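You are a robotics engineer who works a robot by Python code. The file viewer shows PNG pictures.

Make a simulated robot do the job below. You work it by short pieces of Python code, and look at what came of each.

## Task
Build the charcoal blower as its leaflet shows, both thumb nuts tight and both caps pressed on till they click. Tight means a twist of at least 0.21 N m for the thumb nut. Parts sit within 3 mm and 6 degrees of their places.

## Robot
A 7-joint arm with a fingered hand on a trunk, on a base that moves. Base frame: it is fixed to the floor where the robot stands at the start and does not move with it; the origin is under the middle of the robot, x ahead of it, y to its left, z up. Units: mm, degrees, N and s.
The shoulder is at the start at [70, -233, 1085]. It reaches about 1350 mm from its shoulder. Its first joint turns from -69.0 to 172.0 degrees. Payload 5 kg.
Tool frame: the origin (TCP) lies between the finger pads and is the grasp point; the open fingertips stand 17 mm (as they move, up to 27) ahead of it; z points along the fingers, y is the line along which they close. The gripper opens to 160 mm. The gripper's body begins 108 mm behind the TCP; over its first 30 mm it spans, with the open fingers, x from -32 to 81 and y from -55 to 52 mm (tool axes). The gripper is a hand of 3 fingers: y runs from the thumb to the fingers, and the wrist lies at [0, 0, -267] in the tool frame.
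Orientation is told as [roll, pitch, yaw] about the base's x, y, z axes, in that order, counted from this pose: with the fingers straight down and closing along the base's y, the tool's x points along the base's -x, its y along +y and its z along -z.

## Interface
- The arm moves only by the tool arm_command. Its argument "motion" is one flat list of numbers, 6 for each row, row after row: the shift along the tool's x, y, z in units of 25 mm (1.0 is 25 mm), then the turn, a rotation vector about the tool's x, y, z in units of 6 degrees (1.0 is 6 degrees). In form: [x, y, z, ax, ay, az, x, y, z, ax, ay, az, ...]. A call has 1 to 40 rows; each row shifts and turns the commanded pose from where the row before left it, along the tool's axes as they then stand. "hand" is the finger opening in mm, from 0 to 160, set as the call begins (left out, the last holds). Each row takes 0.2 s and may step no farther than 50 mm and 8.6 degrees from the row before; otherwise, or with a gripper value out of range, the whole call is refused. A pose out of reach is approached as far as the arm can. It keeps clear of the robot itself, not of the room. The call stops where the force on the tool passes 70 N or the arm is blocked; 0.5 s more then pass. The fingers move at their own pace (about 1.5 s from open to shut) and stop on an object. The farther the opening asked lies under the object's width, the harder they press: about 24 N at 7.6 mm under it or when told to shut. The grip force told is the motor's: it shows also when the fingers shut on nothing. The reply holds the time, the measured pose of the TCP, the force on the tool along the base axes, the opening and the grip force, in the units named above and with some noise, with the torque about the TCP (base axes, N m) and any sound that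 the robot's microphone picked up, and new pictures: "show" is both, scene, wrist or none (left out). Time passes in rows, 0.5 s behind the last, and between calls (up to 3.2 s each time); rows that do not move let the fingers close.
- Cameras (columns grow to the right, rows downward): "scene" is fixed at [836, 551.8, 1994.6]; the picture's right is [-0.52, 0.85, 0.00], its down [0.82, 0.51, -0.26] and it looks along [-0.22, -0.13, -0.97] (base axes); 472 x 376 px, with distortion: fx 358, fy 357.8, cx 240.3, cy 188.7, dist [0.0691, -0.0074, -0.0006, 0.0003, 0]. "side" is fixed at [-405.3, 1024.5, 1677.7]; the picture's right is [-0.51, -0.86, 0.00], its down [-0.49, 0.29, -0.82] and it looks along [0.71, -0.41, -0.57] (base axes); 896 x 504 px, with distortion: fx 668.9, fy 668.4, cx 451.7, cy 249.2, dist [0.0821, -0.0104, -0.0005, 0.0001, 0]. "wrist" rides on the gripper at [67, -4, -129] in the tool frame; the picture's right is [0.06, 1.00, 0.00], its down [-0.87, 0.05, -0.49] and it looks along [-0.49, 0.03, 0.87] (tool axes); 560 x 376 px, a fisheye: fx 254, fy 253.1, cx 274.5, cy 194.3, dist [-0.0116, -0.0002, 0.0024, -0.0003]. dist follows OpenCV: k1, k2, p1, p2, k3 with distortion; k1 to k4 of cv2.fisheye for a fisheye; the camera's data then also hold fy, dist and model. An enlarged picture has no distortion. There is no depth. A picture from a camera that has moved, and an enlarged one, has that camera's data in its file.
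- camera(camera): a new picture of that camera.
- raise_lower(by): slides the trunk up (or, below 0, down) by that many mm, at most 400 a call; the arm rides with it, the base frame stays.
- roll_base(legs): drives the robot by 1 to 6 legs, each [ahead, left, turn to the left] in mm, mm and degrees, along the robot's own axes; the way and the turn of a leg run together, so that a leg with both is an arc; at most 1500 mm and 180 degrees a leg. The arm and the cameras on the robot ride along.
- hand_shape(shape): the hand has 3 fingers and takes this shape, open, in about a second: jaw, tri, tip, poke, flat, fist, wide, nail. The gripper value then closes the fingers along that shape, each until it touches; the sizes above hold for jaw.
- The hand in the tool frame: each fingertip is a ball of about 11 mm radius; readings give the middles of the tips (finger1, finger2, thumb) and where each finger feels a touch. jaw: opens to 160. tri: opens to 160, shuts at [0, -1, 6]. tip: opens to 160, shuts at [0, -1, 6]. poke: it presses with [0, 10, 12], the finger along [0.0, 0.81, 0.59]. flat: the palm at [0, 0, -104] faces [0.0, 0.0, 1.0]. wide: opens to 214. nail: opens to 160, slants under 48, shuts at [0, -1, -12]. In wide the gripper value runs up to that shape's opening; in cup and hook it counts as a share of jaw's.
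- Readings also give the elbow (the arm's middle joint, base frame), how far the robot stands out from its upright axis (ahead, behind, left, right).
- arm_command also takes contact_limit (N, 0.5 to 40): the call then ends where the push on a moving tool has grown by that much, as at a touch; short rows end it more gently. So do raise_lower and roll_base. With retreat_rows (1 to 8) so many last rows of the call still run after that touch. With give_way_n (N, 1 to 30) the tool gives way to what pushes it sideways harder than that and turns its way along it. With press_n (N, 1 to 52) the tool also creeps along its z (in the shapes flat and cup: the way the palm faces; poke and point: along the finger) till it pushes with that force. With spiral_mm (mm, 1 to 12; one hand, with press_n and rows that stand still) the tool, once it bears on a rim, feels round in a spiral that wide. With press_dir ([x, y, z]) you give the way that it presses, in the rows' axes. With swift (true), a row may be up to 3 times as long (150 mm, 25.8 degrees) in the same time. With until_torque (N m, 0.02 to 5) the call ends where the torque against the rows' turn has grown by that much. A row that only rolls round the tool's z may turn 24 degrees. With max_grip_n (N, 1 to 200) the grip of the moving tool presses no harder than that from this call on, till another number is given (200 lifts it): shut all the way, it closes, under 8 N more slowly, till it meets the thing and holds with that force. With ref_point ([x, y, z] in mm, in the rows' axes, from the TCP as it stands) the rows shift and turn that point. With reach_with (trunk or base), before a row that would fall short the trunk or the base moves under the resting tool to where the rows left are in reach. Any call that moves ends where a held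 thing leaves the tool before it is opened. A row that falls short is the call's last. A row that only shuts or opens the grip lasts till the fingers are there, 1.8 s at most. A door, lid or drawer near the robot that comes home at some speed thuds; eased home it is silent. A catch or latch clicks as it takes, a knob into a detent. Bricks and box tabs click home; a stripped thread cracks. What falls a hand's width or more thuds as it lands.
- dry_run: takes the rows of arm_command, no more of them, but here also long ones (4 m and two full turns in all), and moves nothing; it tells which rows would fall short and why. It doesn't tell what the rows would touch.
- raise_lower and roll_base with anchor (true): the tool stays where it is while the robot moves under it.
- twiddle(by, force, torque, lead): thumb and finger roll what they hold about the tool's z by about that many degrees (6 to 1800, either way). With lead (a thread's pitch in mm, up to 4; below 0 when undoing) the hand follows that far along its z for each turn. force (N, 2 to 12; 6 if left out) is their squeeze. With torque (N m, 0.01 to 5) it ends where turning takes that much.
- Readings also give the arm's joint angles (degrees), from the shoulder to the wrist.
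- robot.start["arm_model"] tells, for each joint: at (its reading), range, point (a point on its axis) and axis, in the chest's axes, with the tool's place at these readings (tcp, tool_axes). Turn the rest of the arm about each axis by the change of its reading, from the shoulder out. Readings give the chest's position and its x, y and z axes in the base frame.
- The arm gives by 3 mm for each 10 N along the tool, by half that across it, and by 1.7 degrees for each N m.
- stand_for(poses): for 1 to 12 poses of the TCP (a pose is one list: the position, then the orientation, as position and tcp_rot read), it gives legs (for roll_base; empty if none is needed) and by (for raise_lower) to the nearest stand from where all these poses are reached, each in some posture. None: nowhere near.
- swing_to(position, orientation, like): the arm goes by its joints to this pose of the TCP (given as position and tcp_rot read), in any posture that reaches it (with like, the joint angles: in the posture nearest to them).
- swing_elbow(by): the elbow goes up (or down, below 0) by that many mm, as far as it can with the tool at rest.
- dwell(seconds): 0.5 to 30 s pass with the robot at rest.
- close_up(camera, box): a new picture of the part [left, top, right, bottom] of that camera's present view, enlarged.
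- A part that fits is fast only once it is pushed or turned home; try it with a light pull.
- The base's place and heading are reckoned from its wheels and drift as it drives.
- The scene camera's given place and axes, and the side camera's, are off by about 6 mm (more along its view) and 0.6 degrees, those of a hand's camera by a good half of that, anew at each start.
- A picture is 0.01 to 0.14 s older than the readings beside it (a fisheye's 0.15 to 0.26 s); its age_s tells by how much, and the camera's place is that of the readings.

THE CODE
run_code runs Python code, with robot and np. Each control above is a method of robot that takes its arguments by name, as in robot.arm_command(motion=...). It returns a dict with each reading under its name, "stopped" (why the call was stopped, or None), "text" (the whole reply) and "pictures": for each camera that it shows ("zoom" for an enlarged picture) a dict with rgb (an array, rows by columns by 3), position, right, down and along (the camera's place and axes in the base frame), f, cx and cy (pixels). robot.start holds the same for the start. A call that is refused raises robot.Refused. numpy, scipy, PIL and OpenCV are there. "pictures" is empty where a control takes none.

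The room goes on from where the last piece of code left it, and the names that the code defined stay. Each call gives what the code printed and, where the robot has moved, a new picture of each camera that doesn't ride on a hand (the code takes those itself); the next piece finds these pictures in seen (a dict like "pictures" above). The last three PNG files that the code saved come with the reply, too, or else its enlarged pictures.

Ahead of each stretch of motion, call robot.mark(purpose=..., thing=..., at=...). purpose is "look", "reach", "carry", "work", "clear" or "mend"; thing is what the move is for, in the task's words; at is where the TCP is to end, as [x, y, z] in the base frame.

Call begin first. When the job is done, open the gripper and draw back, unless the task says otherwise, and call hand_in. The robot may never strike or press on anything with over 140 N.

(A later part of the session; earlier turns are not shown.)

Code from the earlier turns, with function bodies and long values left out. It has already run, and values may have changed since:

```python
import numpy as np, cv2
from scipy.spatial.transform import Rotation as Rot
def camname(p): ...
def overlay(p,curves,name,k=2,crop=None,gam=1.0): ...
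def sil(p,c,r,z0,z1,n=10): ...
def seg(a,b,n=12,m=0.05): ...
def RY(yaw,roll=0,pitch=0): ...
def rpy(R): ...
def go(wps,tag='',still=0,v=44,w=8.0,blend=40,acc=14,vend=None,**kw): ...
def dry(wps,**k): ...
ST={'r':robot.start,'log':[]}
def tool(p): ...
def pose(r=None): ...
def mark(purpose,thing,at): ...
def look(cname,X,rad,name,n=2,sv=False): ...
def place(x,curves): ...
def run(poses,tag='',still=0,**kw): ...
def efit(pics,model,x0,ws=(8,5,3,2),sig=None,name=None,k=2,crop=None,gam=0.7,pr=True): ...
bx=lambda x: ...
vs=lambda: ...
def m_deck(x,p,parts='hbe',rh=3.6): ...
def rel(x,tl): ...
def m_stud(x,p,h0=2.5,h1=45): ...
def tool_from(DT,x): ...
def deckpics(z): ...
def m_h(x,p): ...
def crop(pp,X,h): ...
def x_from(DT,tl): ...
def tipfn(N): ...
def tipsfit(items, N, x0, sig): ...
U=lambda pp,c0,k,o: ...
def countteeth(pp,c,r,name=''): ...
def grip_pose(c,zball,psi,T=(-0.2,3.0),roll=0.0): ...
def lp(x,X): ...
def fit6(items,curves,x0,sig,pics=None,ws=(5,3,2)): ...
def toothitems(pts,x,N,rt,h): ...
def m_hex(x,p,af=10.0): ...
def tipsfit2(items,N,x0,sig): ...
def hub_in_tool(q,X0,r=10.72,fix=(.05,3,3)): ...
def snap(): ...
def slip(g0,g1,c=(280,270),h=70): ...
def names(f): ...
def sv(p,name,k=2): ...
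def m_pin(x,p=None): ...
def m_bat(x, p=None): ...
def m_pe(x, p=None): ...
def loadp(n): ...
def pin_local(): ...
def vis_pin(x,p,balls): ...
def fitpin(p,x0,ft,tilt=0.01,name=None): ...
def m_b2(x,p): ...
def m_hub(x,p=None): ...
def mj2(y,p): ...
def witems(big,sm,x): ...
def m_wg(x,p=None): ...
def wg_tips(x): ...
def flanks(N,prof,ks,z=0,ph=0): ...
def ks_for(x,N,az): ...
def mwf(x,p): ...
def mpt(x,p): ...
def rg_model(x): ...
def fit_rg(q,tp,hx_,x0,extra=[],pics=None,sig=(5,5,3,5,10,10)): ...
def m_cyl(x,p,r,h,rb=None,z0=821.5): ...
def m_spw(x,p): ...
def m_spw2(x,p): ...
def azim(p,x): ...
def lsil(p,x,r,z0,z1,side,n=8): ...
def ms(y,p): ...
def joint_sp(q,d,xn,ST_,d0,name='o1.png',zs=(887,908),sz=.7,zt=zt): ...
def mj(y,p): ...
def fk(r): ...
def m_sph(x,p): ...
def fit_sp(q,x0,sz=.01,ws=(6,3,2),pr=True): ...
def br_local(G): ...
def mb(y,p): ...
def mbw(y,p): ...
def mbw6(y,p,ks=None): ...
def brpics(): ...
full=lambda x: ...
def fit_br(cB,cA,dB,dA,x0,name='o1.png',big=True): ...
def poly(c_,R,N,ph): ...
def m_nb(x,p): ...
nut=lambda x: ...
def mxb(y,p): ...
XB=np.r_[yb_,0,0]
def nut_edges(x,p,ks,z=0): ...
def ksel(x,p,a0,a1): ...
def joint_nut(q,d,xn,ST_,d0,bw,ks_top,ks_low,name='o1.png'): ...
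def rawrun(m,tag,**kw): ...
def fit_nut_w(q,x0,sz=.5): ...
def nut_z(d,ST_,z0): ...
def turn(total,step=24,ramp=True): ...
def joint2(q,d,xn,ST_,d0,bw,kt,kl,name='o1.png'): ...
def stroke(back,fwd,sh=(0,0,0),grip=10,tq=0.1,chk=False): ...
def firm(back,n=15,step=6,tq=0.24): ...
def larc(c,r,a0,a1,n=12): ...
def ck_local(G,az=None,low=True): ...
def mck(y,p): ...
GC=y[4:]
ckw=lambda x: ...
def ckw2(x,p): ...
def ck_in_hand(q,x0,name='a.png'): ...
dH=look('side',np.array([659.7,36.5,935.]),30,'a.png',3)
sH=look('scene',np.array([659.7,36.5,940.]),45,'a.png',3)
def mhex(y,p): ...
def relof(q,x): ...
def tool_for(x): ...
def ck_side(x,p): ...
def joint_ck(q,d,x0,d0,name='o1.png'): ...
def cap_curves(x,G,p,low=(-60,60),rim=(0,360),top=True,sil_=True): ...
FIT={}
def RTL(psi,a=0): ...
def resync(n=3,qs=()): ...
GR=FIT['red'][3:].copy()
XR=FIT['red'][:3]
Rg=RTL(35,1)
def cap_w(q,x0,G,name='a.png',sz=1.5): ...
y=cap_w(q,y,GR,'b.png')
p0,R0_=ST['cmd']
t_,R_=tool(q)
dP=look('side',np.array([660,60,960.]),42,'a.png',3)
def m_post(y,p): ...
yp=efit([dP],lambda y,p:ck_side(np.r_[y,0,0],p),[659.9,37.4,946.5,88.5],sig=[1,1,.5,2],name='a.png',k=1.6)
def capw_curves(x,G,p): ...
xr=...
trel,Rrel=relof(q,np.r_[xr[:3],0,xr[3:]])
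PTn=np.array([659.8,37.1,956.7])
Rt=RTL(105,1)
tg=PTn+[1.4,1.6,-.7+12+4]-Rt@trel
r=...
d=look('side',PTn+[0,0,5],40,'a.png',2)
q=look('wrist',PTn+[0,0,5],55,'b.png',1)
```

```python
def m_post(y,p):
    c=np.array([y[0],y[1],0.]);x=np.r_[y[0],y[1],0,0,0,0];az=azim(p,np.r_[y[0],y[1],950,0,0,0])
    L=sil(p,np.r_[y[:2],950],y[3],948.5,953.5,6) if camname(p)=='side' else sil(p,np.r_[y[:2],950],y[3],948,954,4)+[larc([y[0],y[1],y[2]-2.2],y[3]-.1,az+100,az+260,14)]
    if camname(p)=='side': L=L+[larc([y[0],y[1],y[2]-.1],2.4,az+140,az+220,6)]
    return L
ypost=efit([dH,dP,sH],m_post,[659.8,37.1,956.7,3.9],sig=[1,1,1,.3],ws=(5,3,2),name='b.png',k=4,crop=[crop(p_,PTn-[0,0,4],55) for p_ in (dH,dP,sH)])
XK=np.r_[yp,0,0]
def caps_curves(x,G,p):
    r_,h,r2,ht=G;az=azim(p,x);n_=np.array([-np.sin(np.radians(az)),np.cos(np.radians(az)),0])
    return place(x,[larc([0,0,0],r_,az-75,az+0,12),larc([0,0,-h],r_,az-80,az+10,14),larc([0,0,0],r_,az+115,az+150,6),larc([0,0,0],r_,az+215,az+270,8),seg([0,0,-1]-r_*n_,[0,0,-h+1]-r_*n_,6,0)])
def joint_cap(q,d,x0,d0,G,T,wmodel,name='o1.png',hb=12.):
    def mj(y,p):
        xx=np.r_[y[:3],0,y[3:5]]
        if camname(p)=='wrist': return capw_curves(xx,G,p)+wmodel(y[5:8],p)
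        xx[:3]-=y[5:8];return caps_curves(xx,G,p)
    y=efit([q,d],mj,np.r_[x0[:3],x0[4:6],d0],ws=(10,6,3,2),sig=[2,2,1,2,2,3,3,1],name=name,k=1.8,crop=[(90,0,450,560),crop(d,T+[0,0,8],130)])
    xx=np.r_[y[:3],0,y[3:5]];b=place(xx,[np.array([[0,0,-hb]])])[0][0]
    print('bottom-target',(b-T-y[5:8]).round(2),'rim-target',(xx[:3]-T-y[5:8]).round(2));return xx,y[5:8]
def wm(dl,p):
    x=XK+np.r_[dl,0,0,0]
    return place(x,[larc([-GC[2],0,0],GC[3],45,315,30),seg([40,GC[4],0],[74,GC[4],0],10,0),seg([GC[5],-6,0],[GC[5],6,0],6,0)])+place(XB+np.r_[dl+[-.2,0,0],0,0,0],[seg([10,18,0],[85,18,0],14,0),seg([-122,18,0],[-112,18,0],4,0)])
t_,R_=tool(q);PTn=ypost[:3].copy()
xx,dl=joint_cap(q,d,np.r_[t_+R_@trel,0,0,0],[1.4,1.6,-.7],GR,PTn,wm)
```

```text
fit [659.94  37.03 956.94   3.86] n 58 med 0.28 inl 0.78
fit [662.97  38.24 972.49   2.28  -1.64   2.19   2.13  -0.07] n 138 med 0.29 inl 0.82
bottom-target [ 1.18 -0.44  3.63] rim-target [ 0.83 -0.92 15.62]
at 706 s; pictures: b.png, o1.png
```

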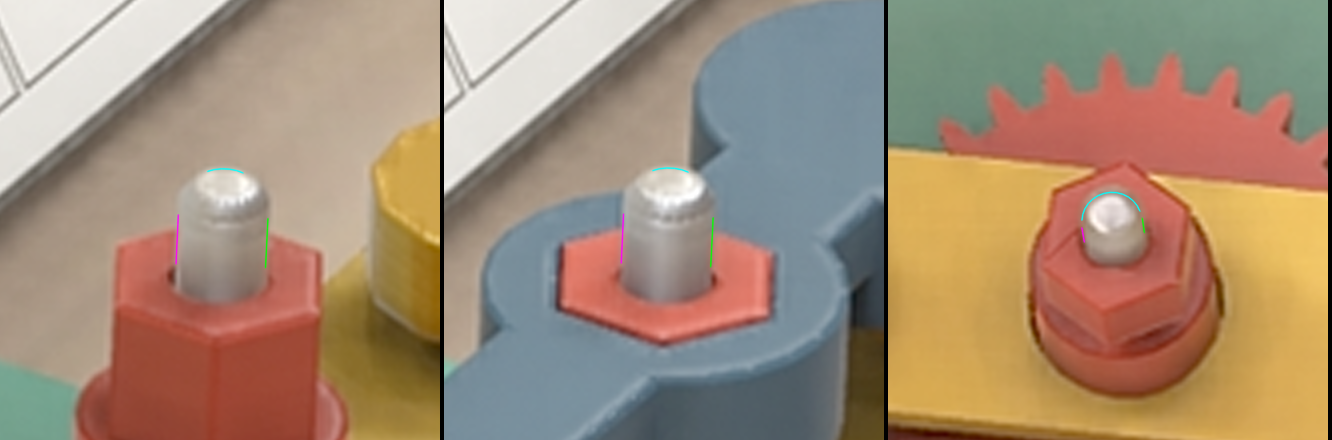

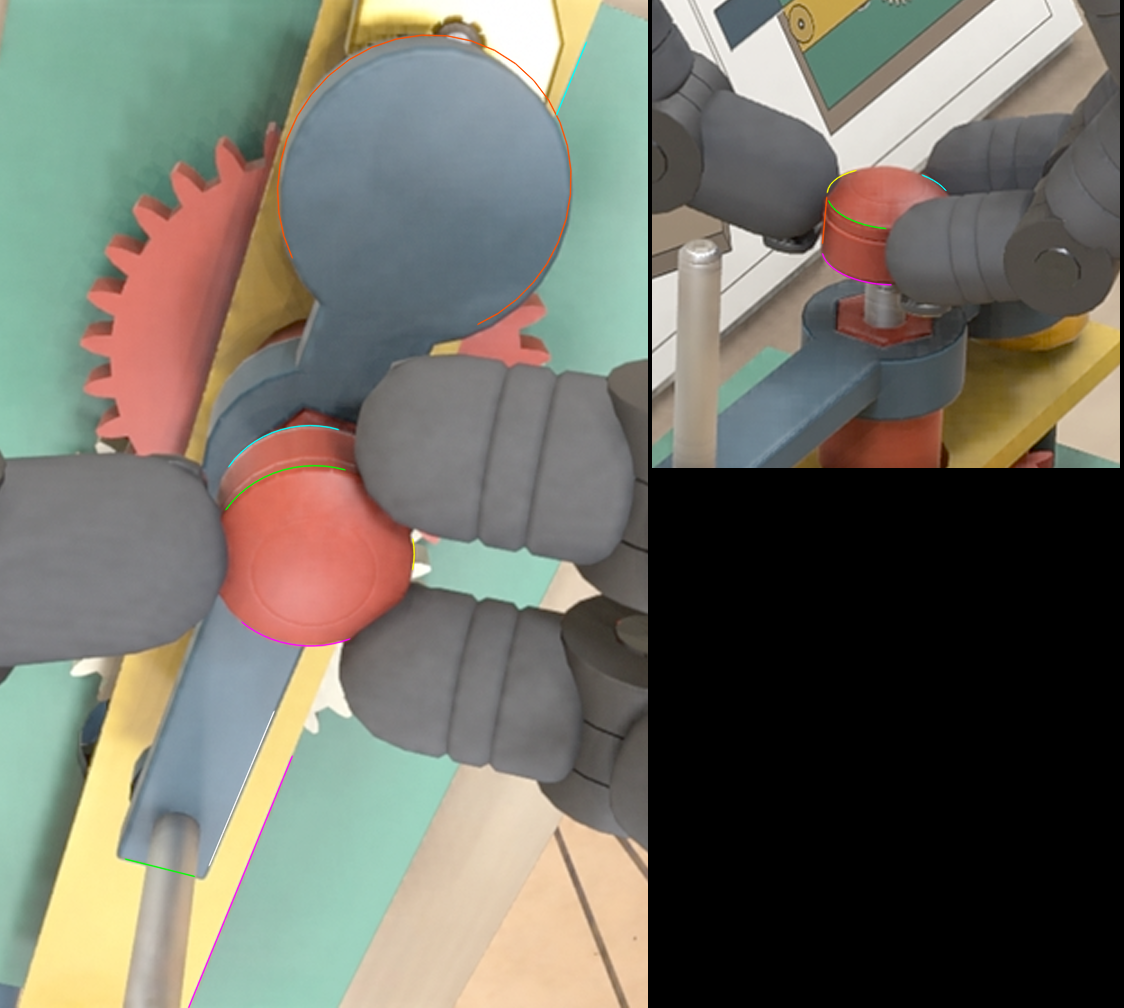

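```python
def wm(dl,p):
    x=XK+np.r_[dl,0,0,0];c=[-GC[2],0,0];az=azim(p,np.r_[place(x,[np.array([c])])[0][0],x[3:]])
    return place(x,[larc(c,GC[3],az+80,az+135,8),larc(c,GC[3],az-150,az-85,8),larc([-GC[2],0,-13.5],GC[3],az-50,az+50,14),seg([40,GC[4],0],[74,GC[4],0],10,0),seg([GC[5],-6,0],[GC[5],6,0],6,0)])+place(XB+np.r_[dl+[-.2,0,0],0,0,0],[seg([10,18,0],[85,18,0],14,0),seg([-122,18,0],[-112,18,0],4,0)])
def joint_cap(q,d,x0,d0,G,T,wmodel,name='o1.png',cw=capw_curves,cs=caps_curves):
    def mj(y,p):
        xx=np.r_[y[:3],0,y[3:5]];G2=[G[0],y[8],G[2],G[3]]
        if camname(p)=='wrist': return cw(xx,G2,p)+wmodel(y[5:8],p)
        xx[:3]-=y[5:8];return cs(xx,G2,p)
    y=efit([q,d],mj,np.r_[x0[:3],x0[4:6],d0,G[1]],ws=(8,5,3,2),sig=[2,2,1,2,2,3,3,1,.5],name=name,k=1.8,crop=[(90,0,450,560),crop(d,T+[0,0,8],130)])
    xx=np.r_[y[:3],0,y[3:5]];b=place(xx,[np.array([[0,0,-y[8]]])])[0][0]
    print('bottom-target',(b-T-y[5:8]).round(2),'rim-target',(xx[:3]-T-y[5:8]).round(2));return xx,y[5:8]
xx,dl=joint_cap(q,d,xx,dl,GR,PTn,wm)
```

```text
fit [662.89  38.57 971.86   2.48  -1.91   1.67   3.21  -0.23  12.23] n 139 med 0.26 inl 0.83
bottom-target [ 1.68 -1.14  2.95] rim-target [ 1.27 -1.67 15.16]
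at 706 s; pictures: o1.png
```

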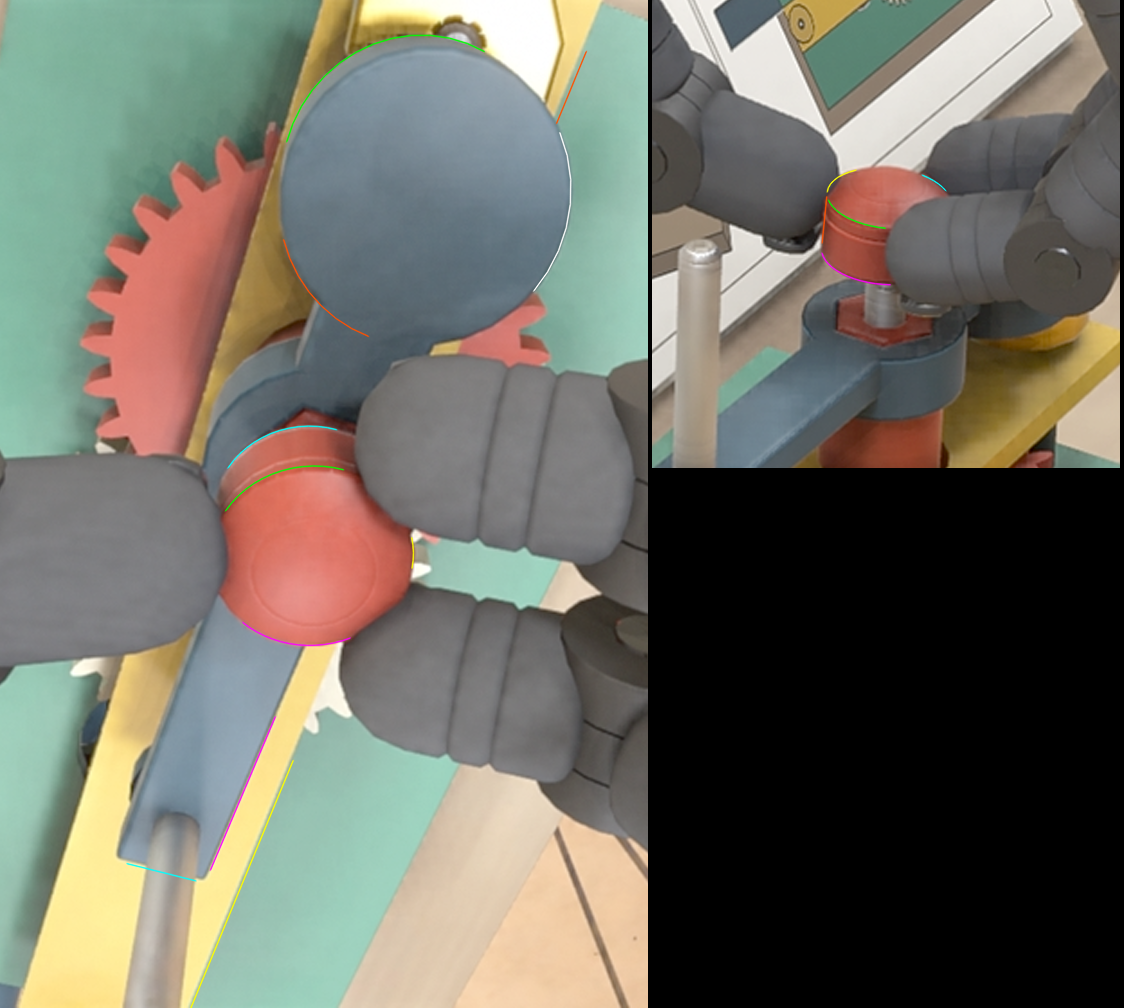

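```python
trel,Rrel=relof(q,xx);ST['cmd']=(t_,R_)
b=place(xx,[np.array([[0,0,-12.2]])])[0][0]
goal=np.r_[b+[-1.45,.85,-1.0]+[0,0,12.2],0,.4,-.2]
tg,Rt=tool_for(goal);print(tg,rpy(Rt),t_)
mark('carry','red cap',tg-[0,0,11])
r=run([(tg,Rt)],'align',still=1)
r=run([(tg-[0,0,z_],Rt) for z_ in (1,2,3,4.5,6,7.5,9,10.5,12)],'lower',contact_limit=3)
d=look('side',PTn+[0,0,5],40,'a.png',2);q=look('wrist',PTn+[0,0,5],55,'b.png',1)
t_,R_=tool(q);xx,dl=joint_cap(q,d,np.r_[t_+R_@trel,0,0,0],dl,GR,PTn,wm)
```

```text
[661.83868366  40.07095464 957.13609623] [  3.27627107   1.70415368 104.96947602] [663.2921762   39.191822   958.13743648]
align t 707.3 p [660.6  40.9 957.1] rpy [  2.9   1.7 104.9] F [-0.4  0.2 -0.1] T [ 0.04 -0.01  0.03] w 12.7 g 5.9  ['touch: [[10.4, 8.0, -6.6], [-8.8, 9.0, -11.0], [0.3, -10.6, -12.7]]']
lower t 709.6 p [661.4  40.9 949. ] rpy [  2.9   1.7 104.9] F [-0.   0.4  0.3] T [ 0.01 -0.02  0.  ] w 12.6 g 6.2 STOP stopped in row 9: the force on the tool changed by as much as was asked; the commanded pose now lies on the row's line, as far along as the tool got ['touch: [[9.0, 8.7, -5.8], [-9.3, 8.3, -9.2], [-0.4, -11.1, -13.5]]']
fit [660.85  39.99 962.46  -0.6    0.09   0.59   2.74   0.83  12.74] n 149 med 0.42 inl 0.85
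bottom-target [ 0.3   0.09 -8.05] rim-target [0.32 0.22 4.69]
at 710 s; pictures: scene, side, o1.png
```

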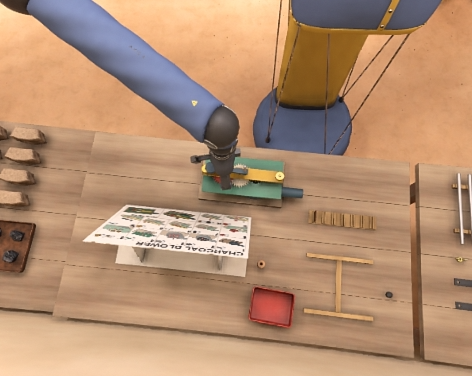

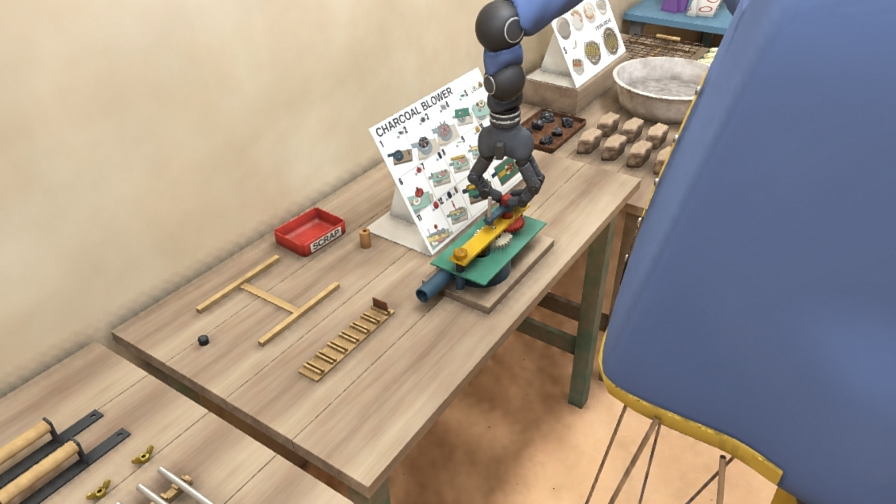

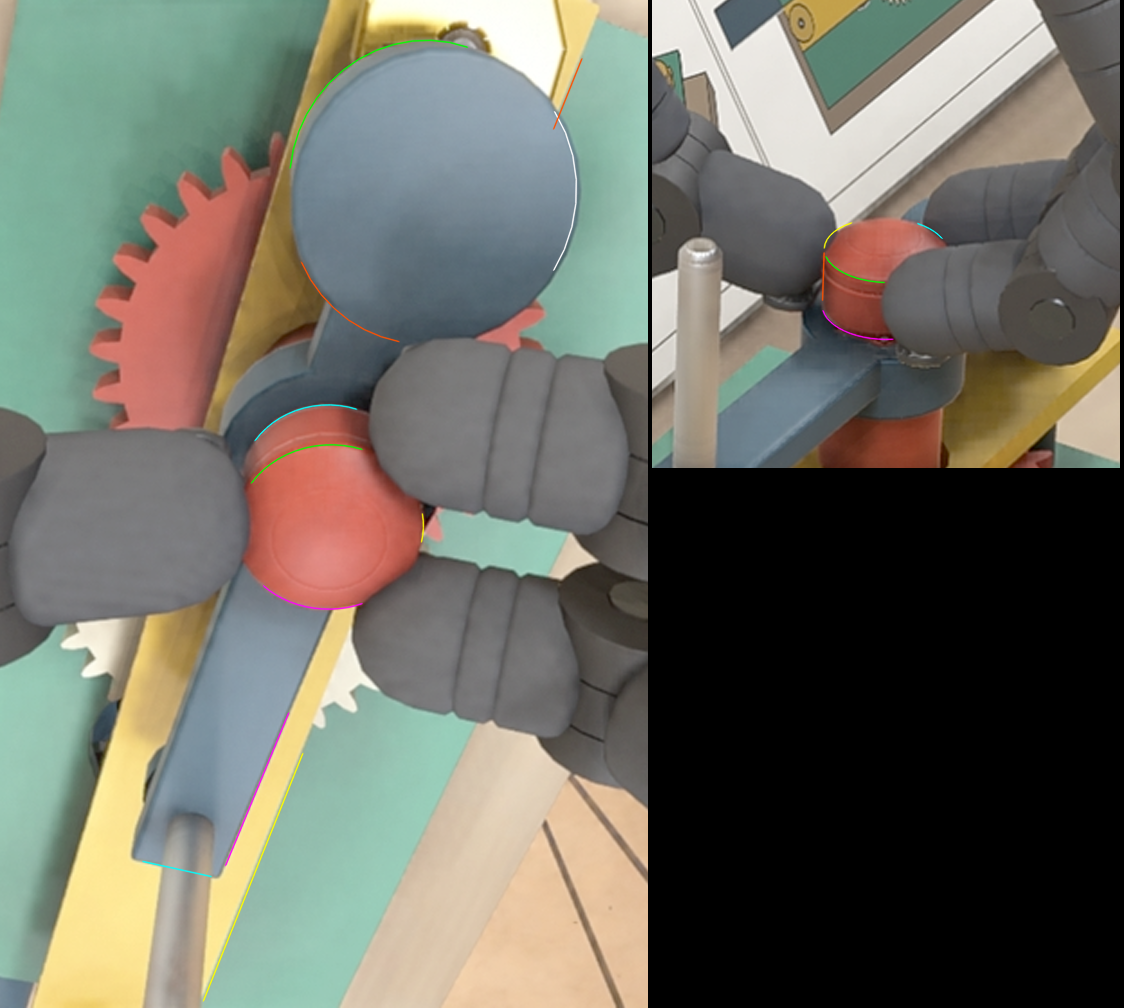

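```python
p0,R0_=ST['cmd'];mark('work','red cap',p0-[0,0,2])
r=run([],'firm',still=1,hand=0,max_grip_n=200)
r=run([(p0-[0,0,z_],R0_) for z_ in np.arange(1.2,12.1,1.2)],'press',contact_limit=25)
print(r['text'])
d=look('side',PTn+[0,0,5],40,'a.png',2)
def cap_z(d,T,z0,G,cs=caps_curves,name='a.png'):
    return efit([d],lambda y,p:cs(np.r_[T[0]+y[1],T[1],y[0],0,0,0],G,p),[z0,0],sig=[2,1],ws=(6,4,2),name=name,k=3,crop=[crop(d,T,130)])
cap_z(d,PTn,960.5,GR)
```

```text
firm t 710.4 p [661.4  40.8 949. ] rpy [  2.9   1.7 104.9] F [-0.2  0.5  0. ] T [-0.01  0.04  0.01] w 11.8 g 23.8  ['mean force: [-0.41, -0.62, -0.24]', 'touch: [[9.8, 8.0, -5.0], [-8.7, 9.0, -7.8], [-1.1, -11.3, -9.5]]']
press t 713.2 p [661.5  40.3 945.3] rpy [  3.5   1.6 104.8] F [-2.1  0.   3.8] T [-0.03  0.19 -0.05] w 12.0 g 23.9 STOP stopped in row 10: the force on the tool changed by as much as was asked; the commanded pose now lies on the row's line, as far along as the tool got ['touch: [[9.8, 9.4, -5.3], [-8.2, 9.1, -6.9], [-0.1, -10.8, -12.5]]', 'heard: snap']
t: 713.2
position: [578.2, 317.7, 945.3]
tcp_rot: [3.5, 1.6, 130.1]
contact_force: [-1.9, -0.9, 3.8]
torque: [-0.11, 0.16, -0.05]
grip_width: 12.0
grasp_force: 23.9
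shape: nail
fingertips: [[15.8, 16.0, -11.5], [-14.5, 15.3, -13.2], [0.0, -18.2, -14.7]]
touch: [[9.8, 9.4, -5.3], [-8.2, 9.1, -6.9], [-0.1, -10.8, -12.5]]
joint angles: [104.4, 59.4, -124.7, 126.9, -71.3, -5.7, -37.7]
elbow: [588.6, -45.9, 1469.7]
joints allow a turn about the tool's z of: [210.0, -130.0]
trunk travel left (down, up): [-806.0, 134.0]
robot x, y, heading: [-74.6, 387.4, 28.2]
stands out: [642.0, 280.0, 280.0, 802.0]
chest position: [-70.4, 386.0, 1415.6]
chest axes: [[0.8811, 0.473, -0.0032], [-0.473, 0.8811, 0.0049], [0.0051, -0.0028, 1.0]]
heard: snap
stopped in row 10: the force on the tool changed by as much as was asked; the commanded pose now lies on the row's line, as far along as the tool got
fit [960.24   0.16] n 44 med 0.61 inl 0.68
at 713 s; pictures: scene, side, a.png
```

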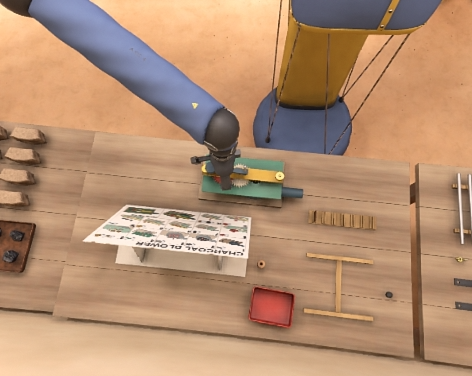

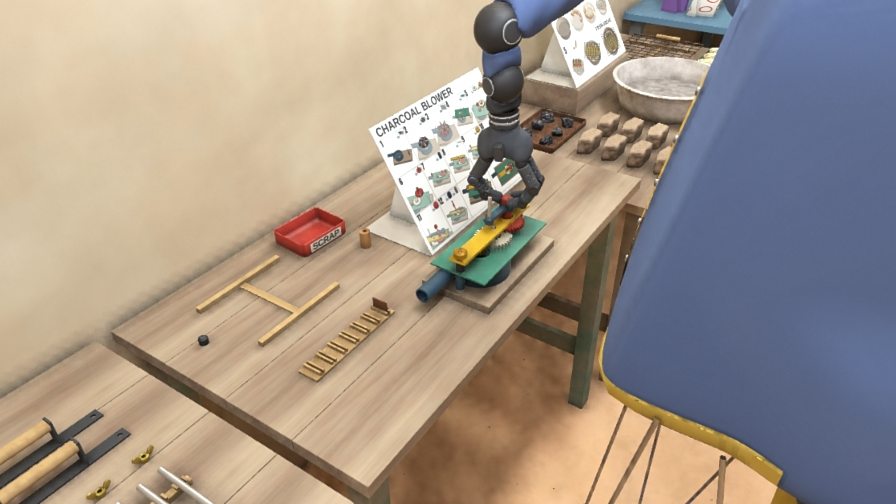

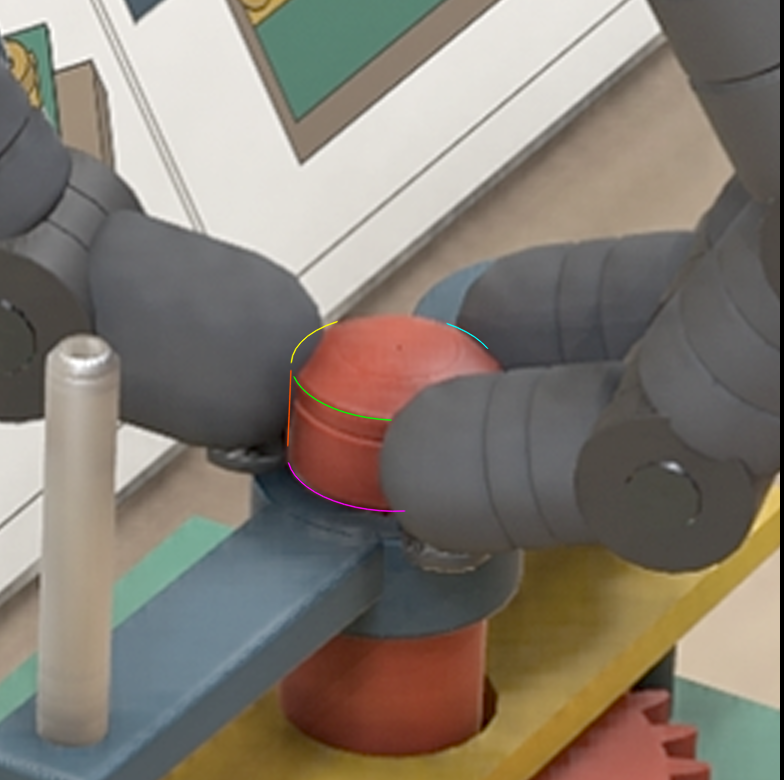

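```python
p0,R0_=ST['cmd']
r=run([(p0+[0,0,z_],R0_) for z_ in (1.2,2.0,2.7)],'pull',still=3)
d=look('side',PTn+[0,0,5],40,'a.png',2);cap_z(d,PTn,960.3,GR)
```

```text
pull t 714.5 p [661.4  40.3 945.8] rpy [  3.5   1.7 104.8] F [-0.2  1.  -1.4] T [-0.07  0.16 -0.01] w 11.3 g 24.1  ['mean force: [-1.22, 0.29, -1.29]', 'touch: [[8.0, 8.7, -4.6], [-8.6, 8.2, -6.7], [0.8, -9.1, -11.9]]']
fit [960.2    0.14] n 41 med 0.63 inl 0.63
at 715 s; pictures: scene, side, a.png
```

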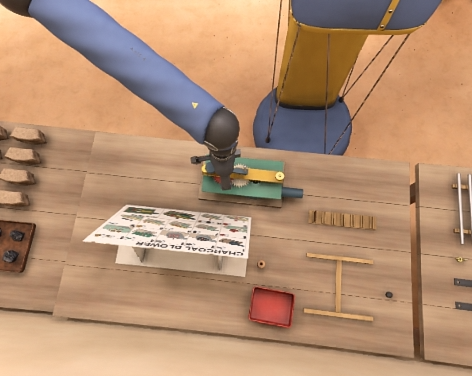

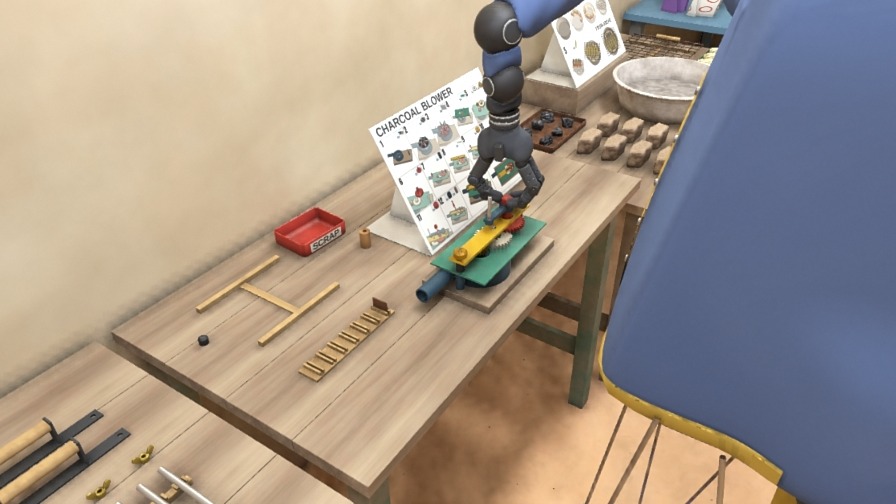

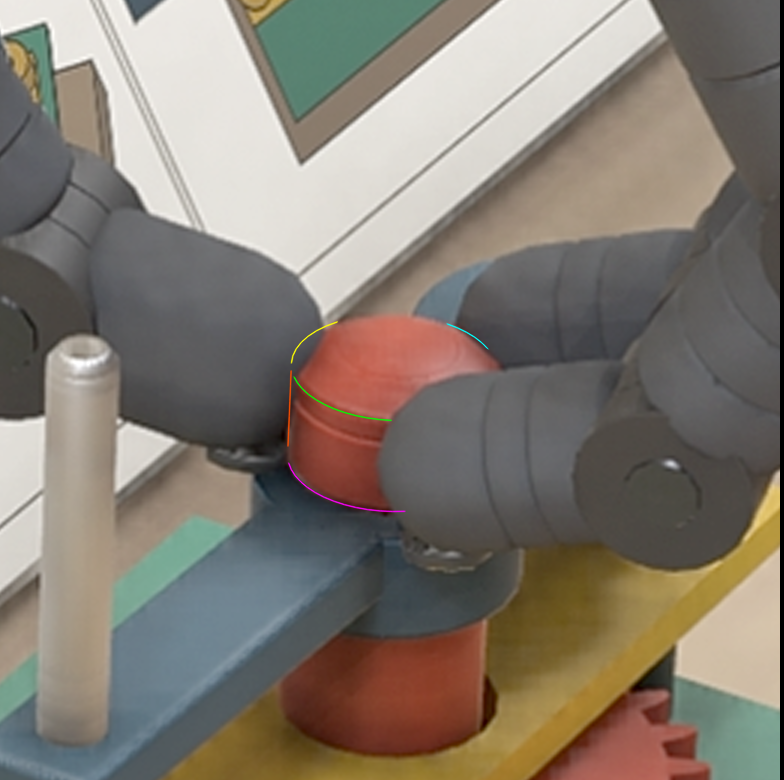

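```python
p0,R0_=ST['cmd']
r=run([(p0+[0,0,z_],R0_) for z_ in (0.7,1.4)],'pull',still=3)
d=look('side',PTn+[0,0,5],40,'a.png',2);cap_z(d,PTn,960.3,GR,name=None)
print([ (r_['t'],pose(r_)[0].round(1),rpy(pose(r_)[1]).round(1),r_['grip_width']) for r_ in ST['log'] if 860<pose(r_)[0][0]<1000 and 130<pose(r_)[0][1]<260])
```

```text
pull t 715.6 p [662.7  40.4 945.8] rpy [  3.5   1.7 104.8] F [-3.6  2.  -6.8] T [-0.04  0.16 -0.04] w 10.5 g 23.8  ['mean force: [-3.41, 0.43, -6.91]', 'touch: [[9.3, 10.2, -5.5], [-8.7, 8.5, -7.1], [-0.2, -9.5, -11.2]]']
fit [960.34   0.14] n 42 med 0.75 inl 0.64
[]
at 716 s; pictures: scene, side, 1761_zoom.png, 1762_zoom.png
```

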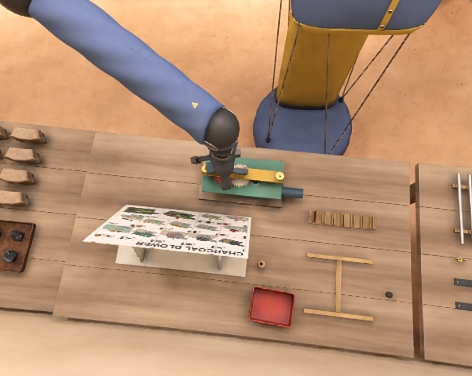

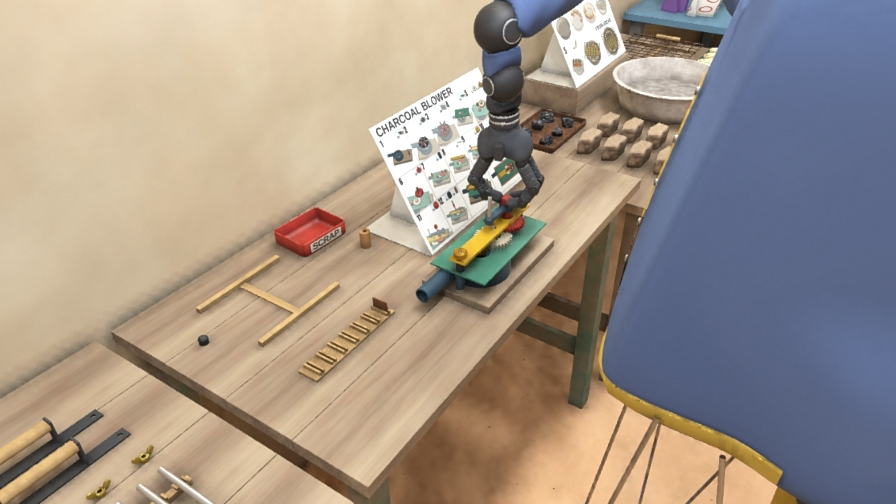

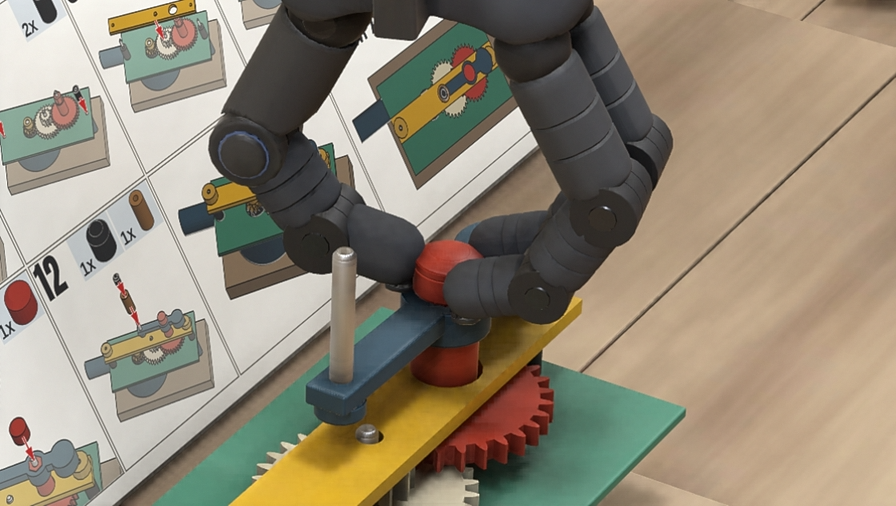

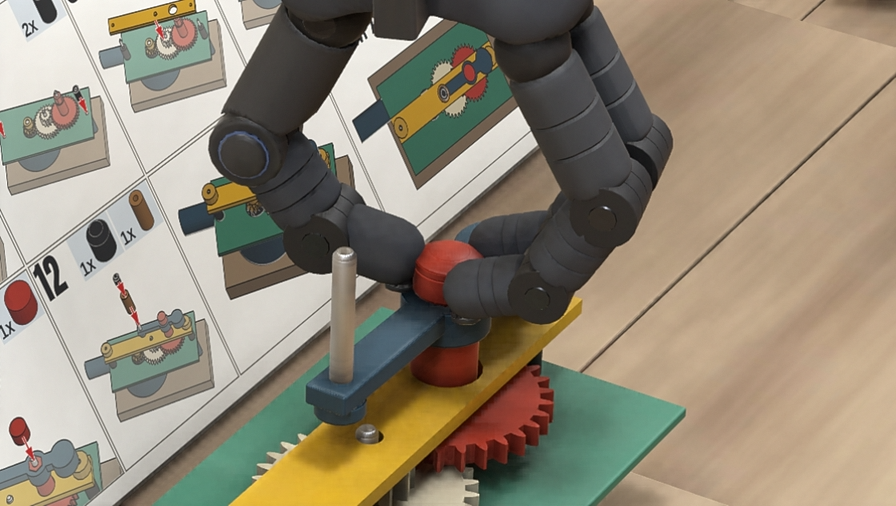

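```python
s_=look('scene',np.array([985,200,840.]),95,'b.png',1)
overlay(s_,[seg([1003,162,855],[1003,290,855]),seg([993.5,159,850],[993.5,211,850]),seg([932,141,824],[973,141,824])],'b.png',2)
GW=FIT['wood'][3:].copy();XW=FIT['wood'][:3]
Rw=Rot.from_euler('x',-7,degrees=True).as_matrix()@RY(-90);print(Rw.round(2))
tgW=XW+[1,3,-.7-8]-Rw@np.array([0,1.5,-12.5]);hv=tgW+[0,1,29];print(tgW)
p0,R0_=ST['cmd']
wps=[(p0+[0,0,72],RY(100)),(np.array([850,275,1005.]),RY(-35)),(hv+[0,22,55],Rw),(hv,Rw)]
dry(wps)
```

```text
[[-0.    1.    0.  ]
 [ 0.99  0.   -0.12]
 [-0.12 -0.   -0.99]]
[929.4893663  186.62644268 839.34812814]
30 every row is in reach
fingertips at the last pose, as now bent (base frame): [[764.0, 587.0, 876.0], [777.0, 560.0, 880.0], [740.0, 559.0, 880.0]]
at 716 s; pictures: scene, side, b.png
```

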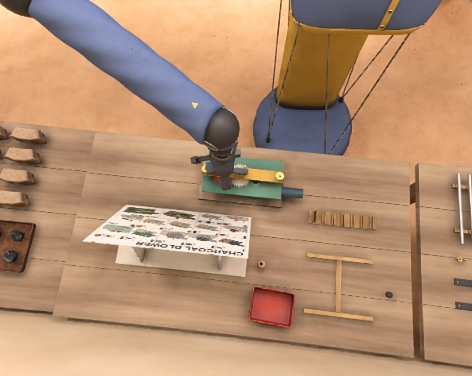

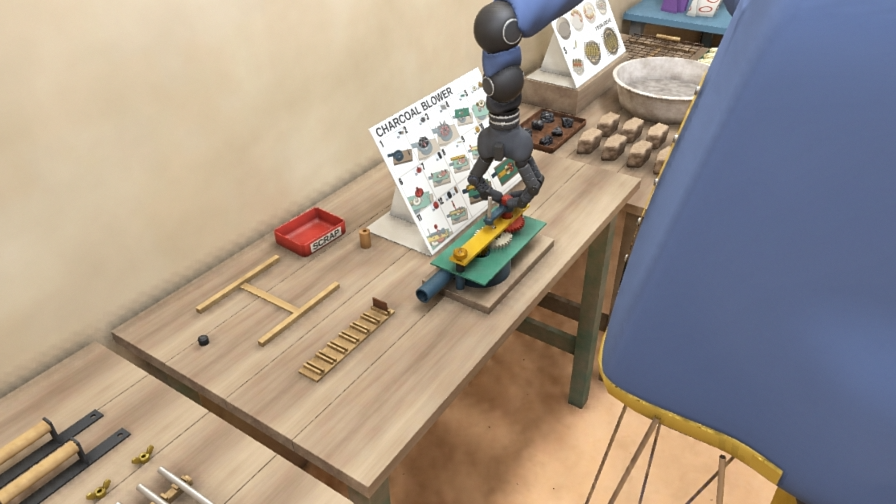

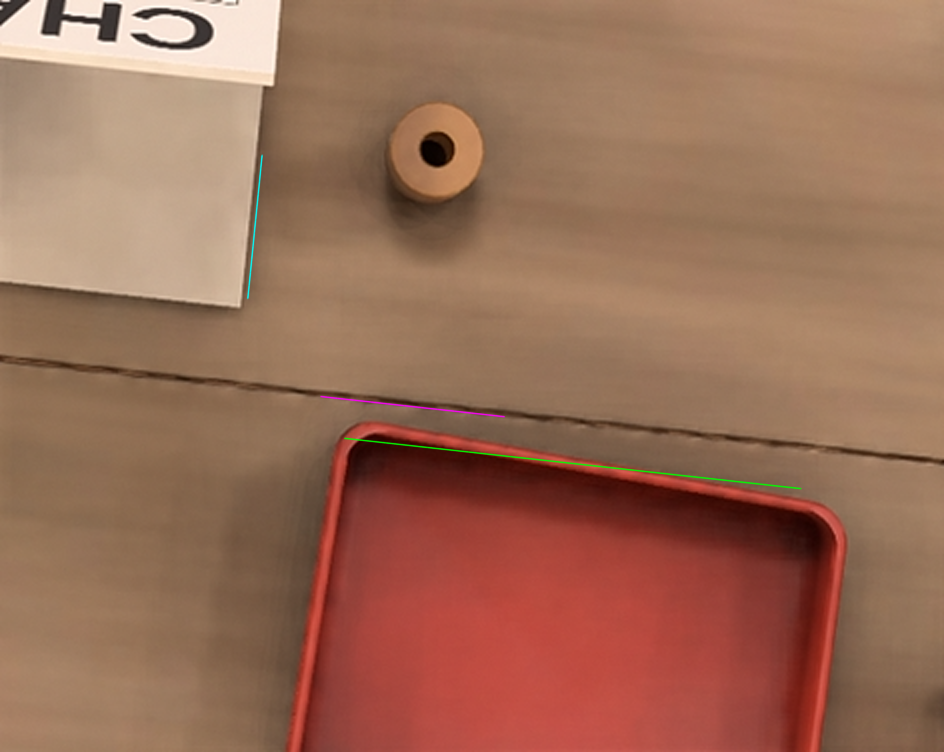

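```python
mark('clear','red cap',p0+[0,0,72])
r=run([(p0-[0,0,1.5],R0_)],'open',hand=30)
ST['cmd']=resync(1);p0=ST['cmd'][0]
Rw=Rot.from_euler('x',-7,degrees=True).as_matrix()@RTL(-90,2.5)
tgW=XW+[1,3,-.7-6]-Rw@np.array([0,1.5,-12.5]);hv=tgW+[0,0,29];print(tgW)
mark('reach','wooden grip',tgW)
r=go([(p0+[0,0,72],RY(100)),(np.array([850,280,1005.]),RY(-35)),(hv+[0,25,55],Rw),(hv,Rw)],'to grip',still=2,blend=28)
print(fk(r).round(0))
q=look('wrist',XW+[0,2,-10],70,'b.png',1)
def wood_w(q,x0,name='a.png'):
    y=efit([q],lambda y,p:cap_curves(np.r_[y,0,0,0],GW,p,low=(-45,45),sil_=False),x0,sig=[3,3,1.5],ws=(12,6,4,2),name=name,k=1.7)
    t_,R_=tool(q);print(t_,((y-t_)@R_).round(2));return y
y=wood_w(q,XW+[1,3,-.7])
```

```text
open t 716.3 p [661.5  41.  946.4] rpy [  3.1   1.7 104.8] F [-0.2  1.1 -0.6] T [ 0.01  0.03 -0.02] w 14.3 g 0.0  ['touch: [[7.7, 11.4, -11.5], [-8.2, 10.9, -12.3], -]']
[930.03603631 186.61991879 841.29499531]
to grip t 722.9 p [930.6 187.1 869.7] rpy [  2.5  -7.  -89.9] F [0.1 0.3 0.4] T [-0.02  0.03  0.02] w 30.7 g 0.1  ['mean force: [0.02, 0.23, 0.29]']
[[ 179.  241. 1418.]
 [ 183.  153. 1418.]
 [ 330.   71. 1418.]
 [ 691.  -90. 1404.]
 [ 917.  227. 1232.]
 [ 914.  220. 1138.]
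 [ 917.  214. 1084.]
 [ 927.  188.  874.]]
fit [931.32 189.86 860.52] n 74 med 0.31 inl 0.95
[930.75350841 185.77937989 868.67328258] [5.02 0.23 7.63]
at 723 s; pictures: scene, side, a.png
```

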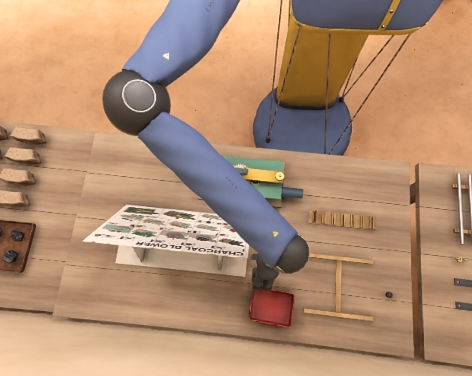

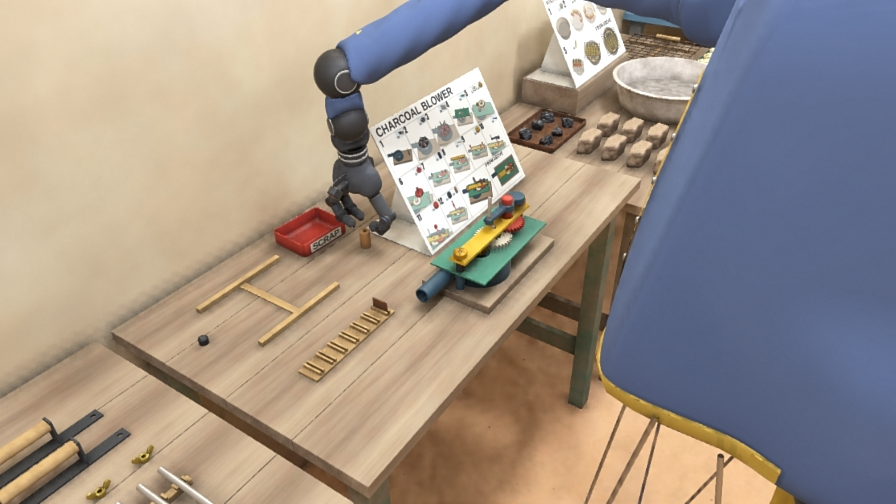

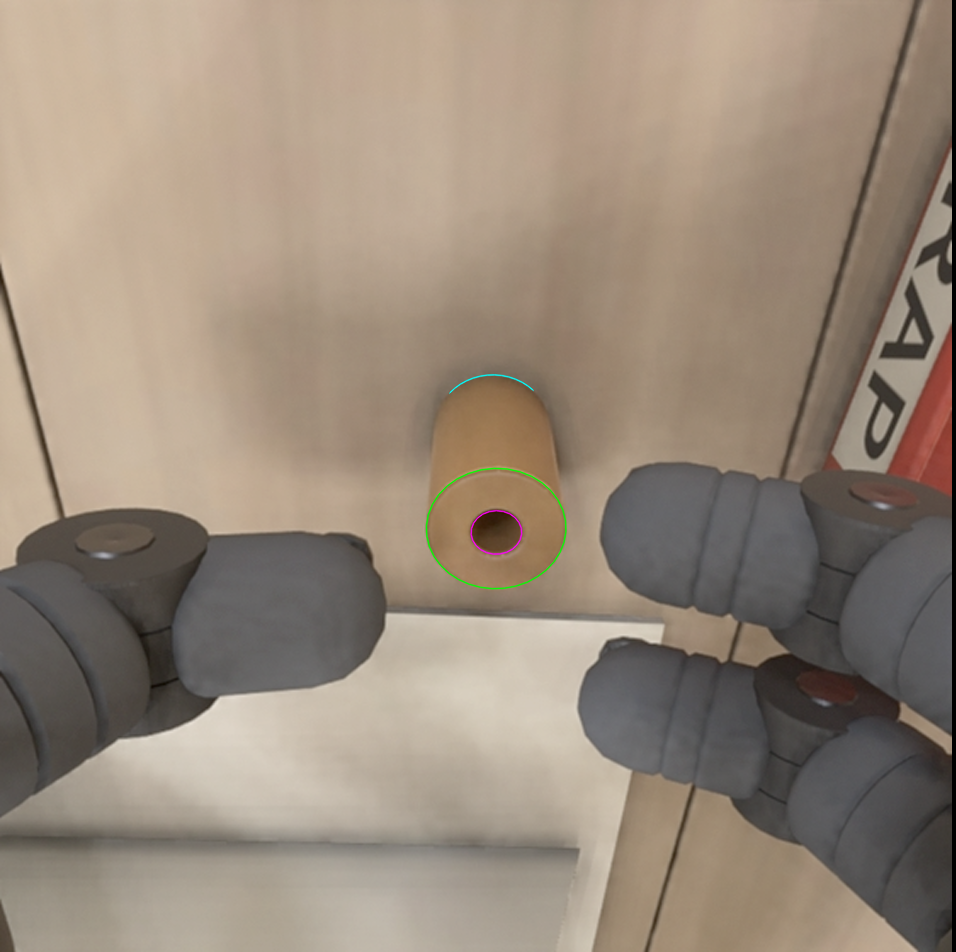

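```python
t_,R_=tool(q);ST['cmd']=(t_,ST['cmd'][1])
tg=y+[0,0,-6.5]-Rw@np.array([0,1.3,-12.5]);print(tg)
r=run([(tg+[0,0,19],Rw),(tg+[0,0,12],Rw)],'down')
r=run([(tg+[0,0,z_],Rw) for z_ in (8,4,0)],'down',contact_limit=2)
if not r['stopped']:
    r=run([],'close',still=2,hand=0,max_grip_n=6)
    mark('carry','wooden grip',[662,107,968])
    r=run([(tg+[0,1,3],Rw),(tg+[0,2,9],Rw)],'lift',still=2)
q=look('wrist',XW+[0,2,0],50,'b.png',1);d=look('side',XW+[0,0,-5],40,'a.png',2);print(r['fingertips'])
```

```text
[930.56435121 188.3357398  841.57118115]
down t 723.8 p [930.  189.3 854.4] rpy [  2.5  -7.  -89.9] F [ 0.1 -0.2  0.6] T [ 0.01 -0.02  0.  ] w 30.7 g 0.0  []
down t 724.8 p [929.2 190.1 842.4] rpy [  2.5  -7.  -89.9] F [ 0.2 -0.5  0.5] T [-0.01  0.03  0.04] w 30.7 g 0.0  []
close t 726.3 p [929.3 189.8 842.7] rpy [  2.5  -7.  -89.9] F [-0.2 -0.1  0. ] T [ 0.01  0.   -0.01] w 12.2 g 5.7  ['mean force: [0.26, 0.15, 0.25]', 'touch: [[9.4, 7.8, -5.1], [-9.2, 8.7, -12.7], [0.3, -10.3, -11.7]]']
lift t 727.2 p [931.2 191.6 851.3] rpy [  2.5  -7.  -89.9] F [-0.4 -0.1  0.3] T [ 0.02  0.   -0.01] w 11.7 g 6.8  ['mean force: [-0.09, 0.08, -0.38]', 'touch: [[8.9, 8.3, -5.6], [-8.7, 9.7, -12.8], [-0.1, -10.5, -13.0]]']
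[[15.5, 14.2, -11.9], [-14.8, 14.3, -12.3], [0.1, -20.1, -14.0]]
at 727 s; pictures: scene, side, 1777_zoom.png, 1778_zoom.png, 1779_zoom.png
```

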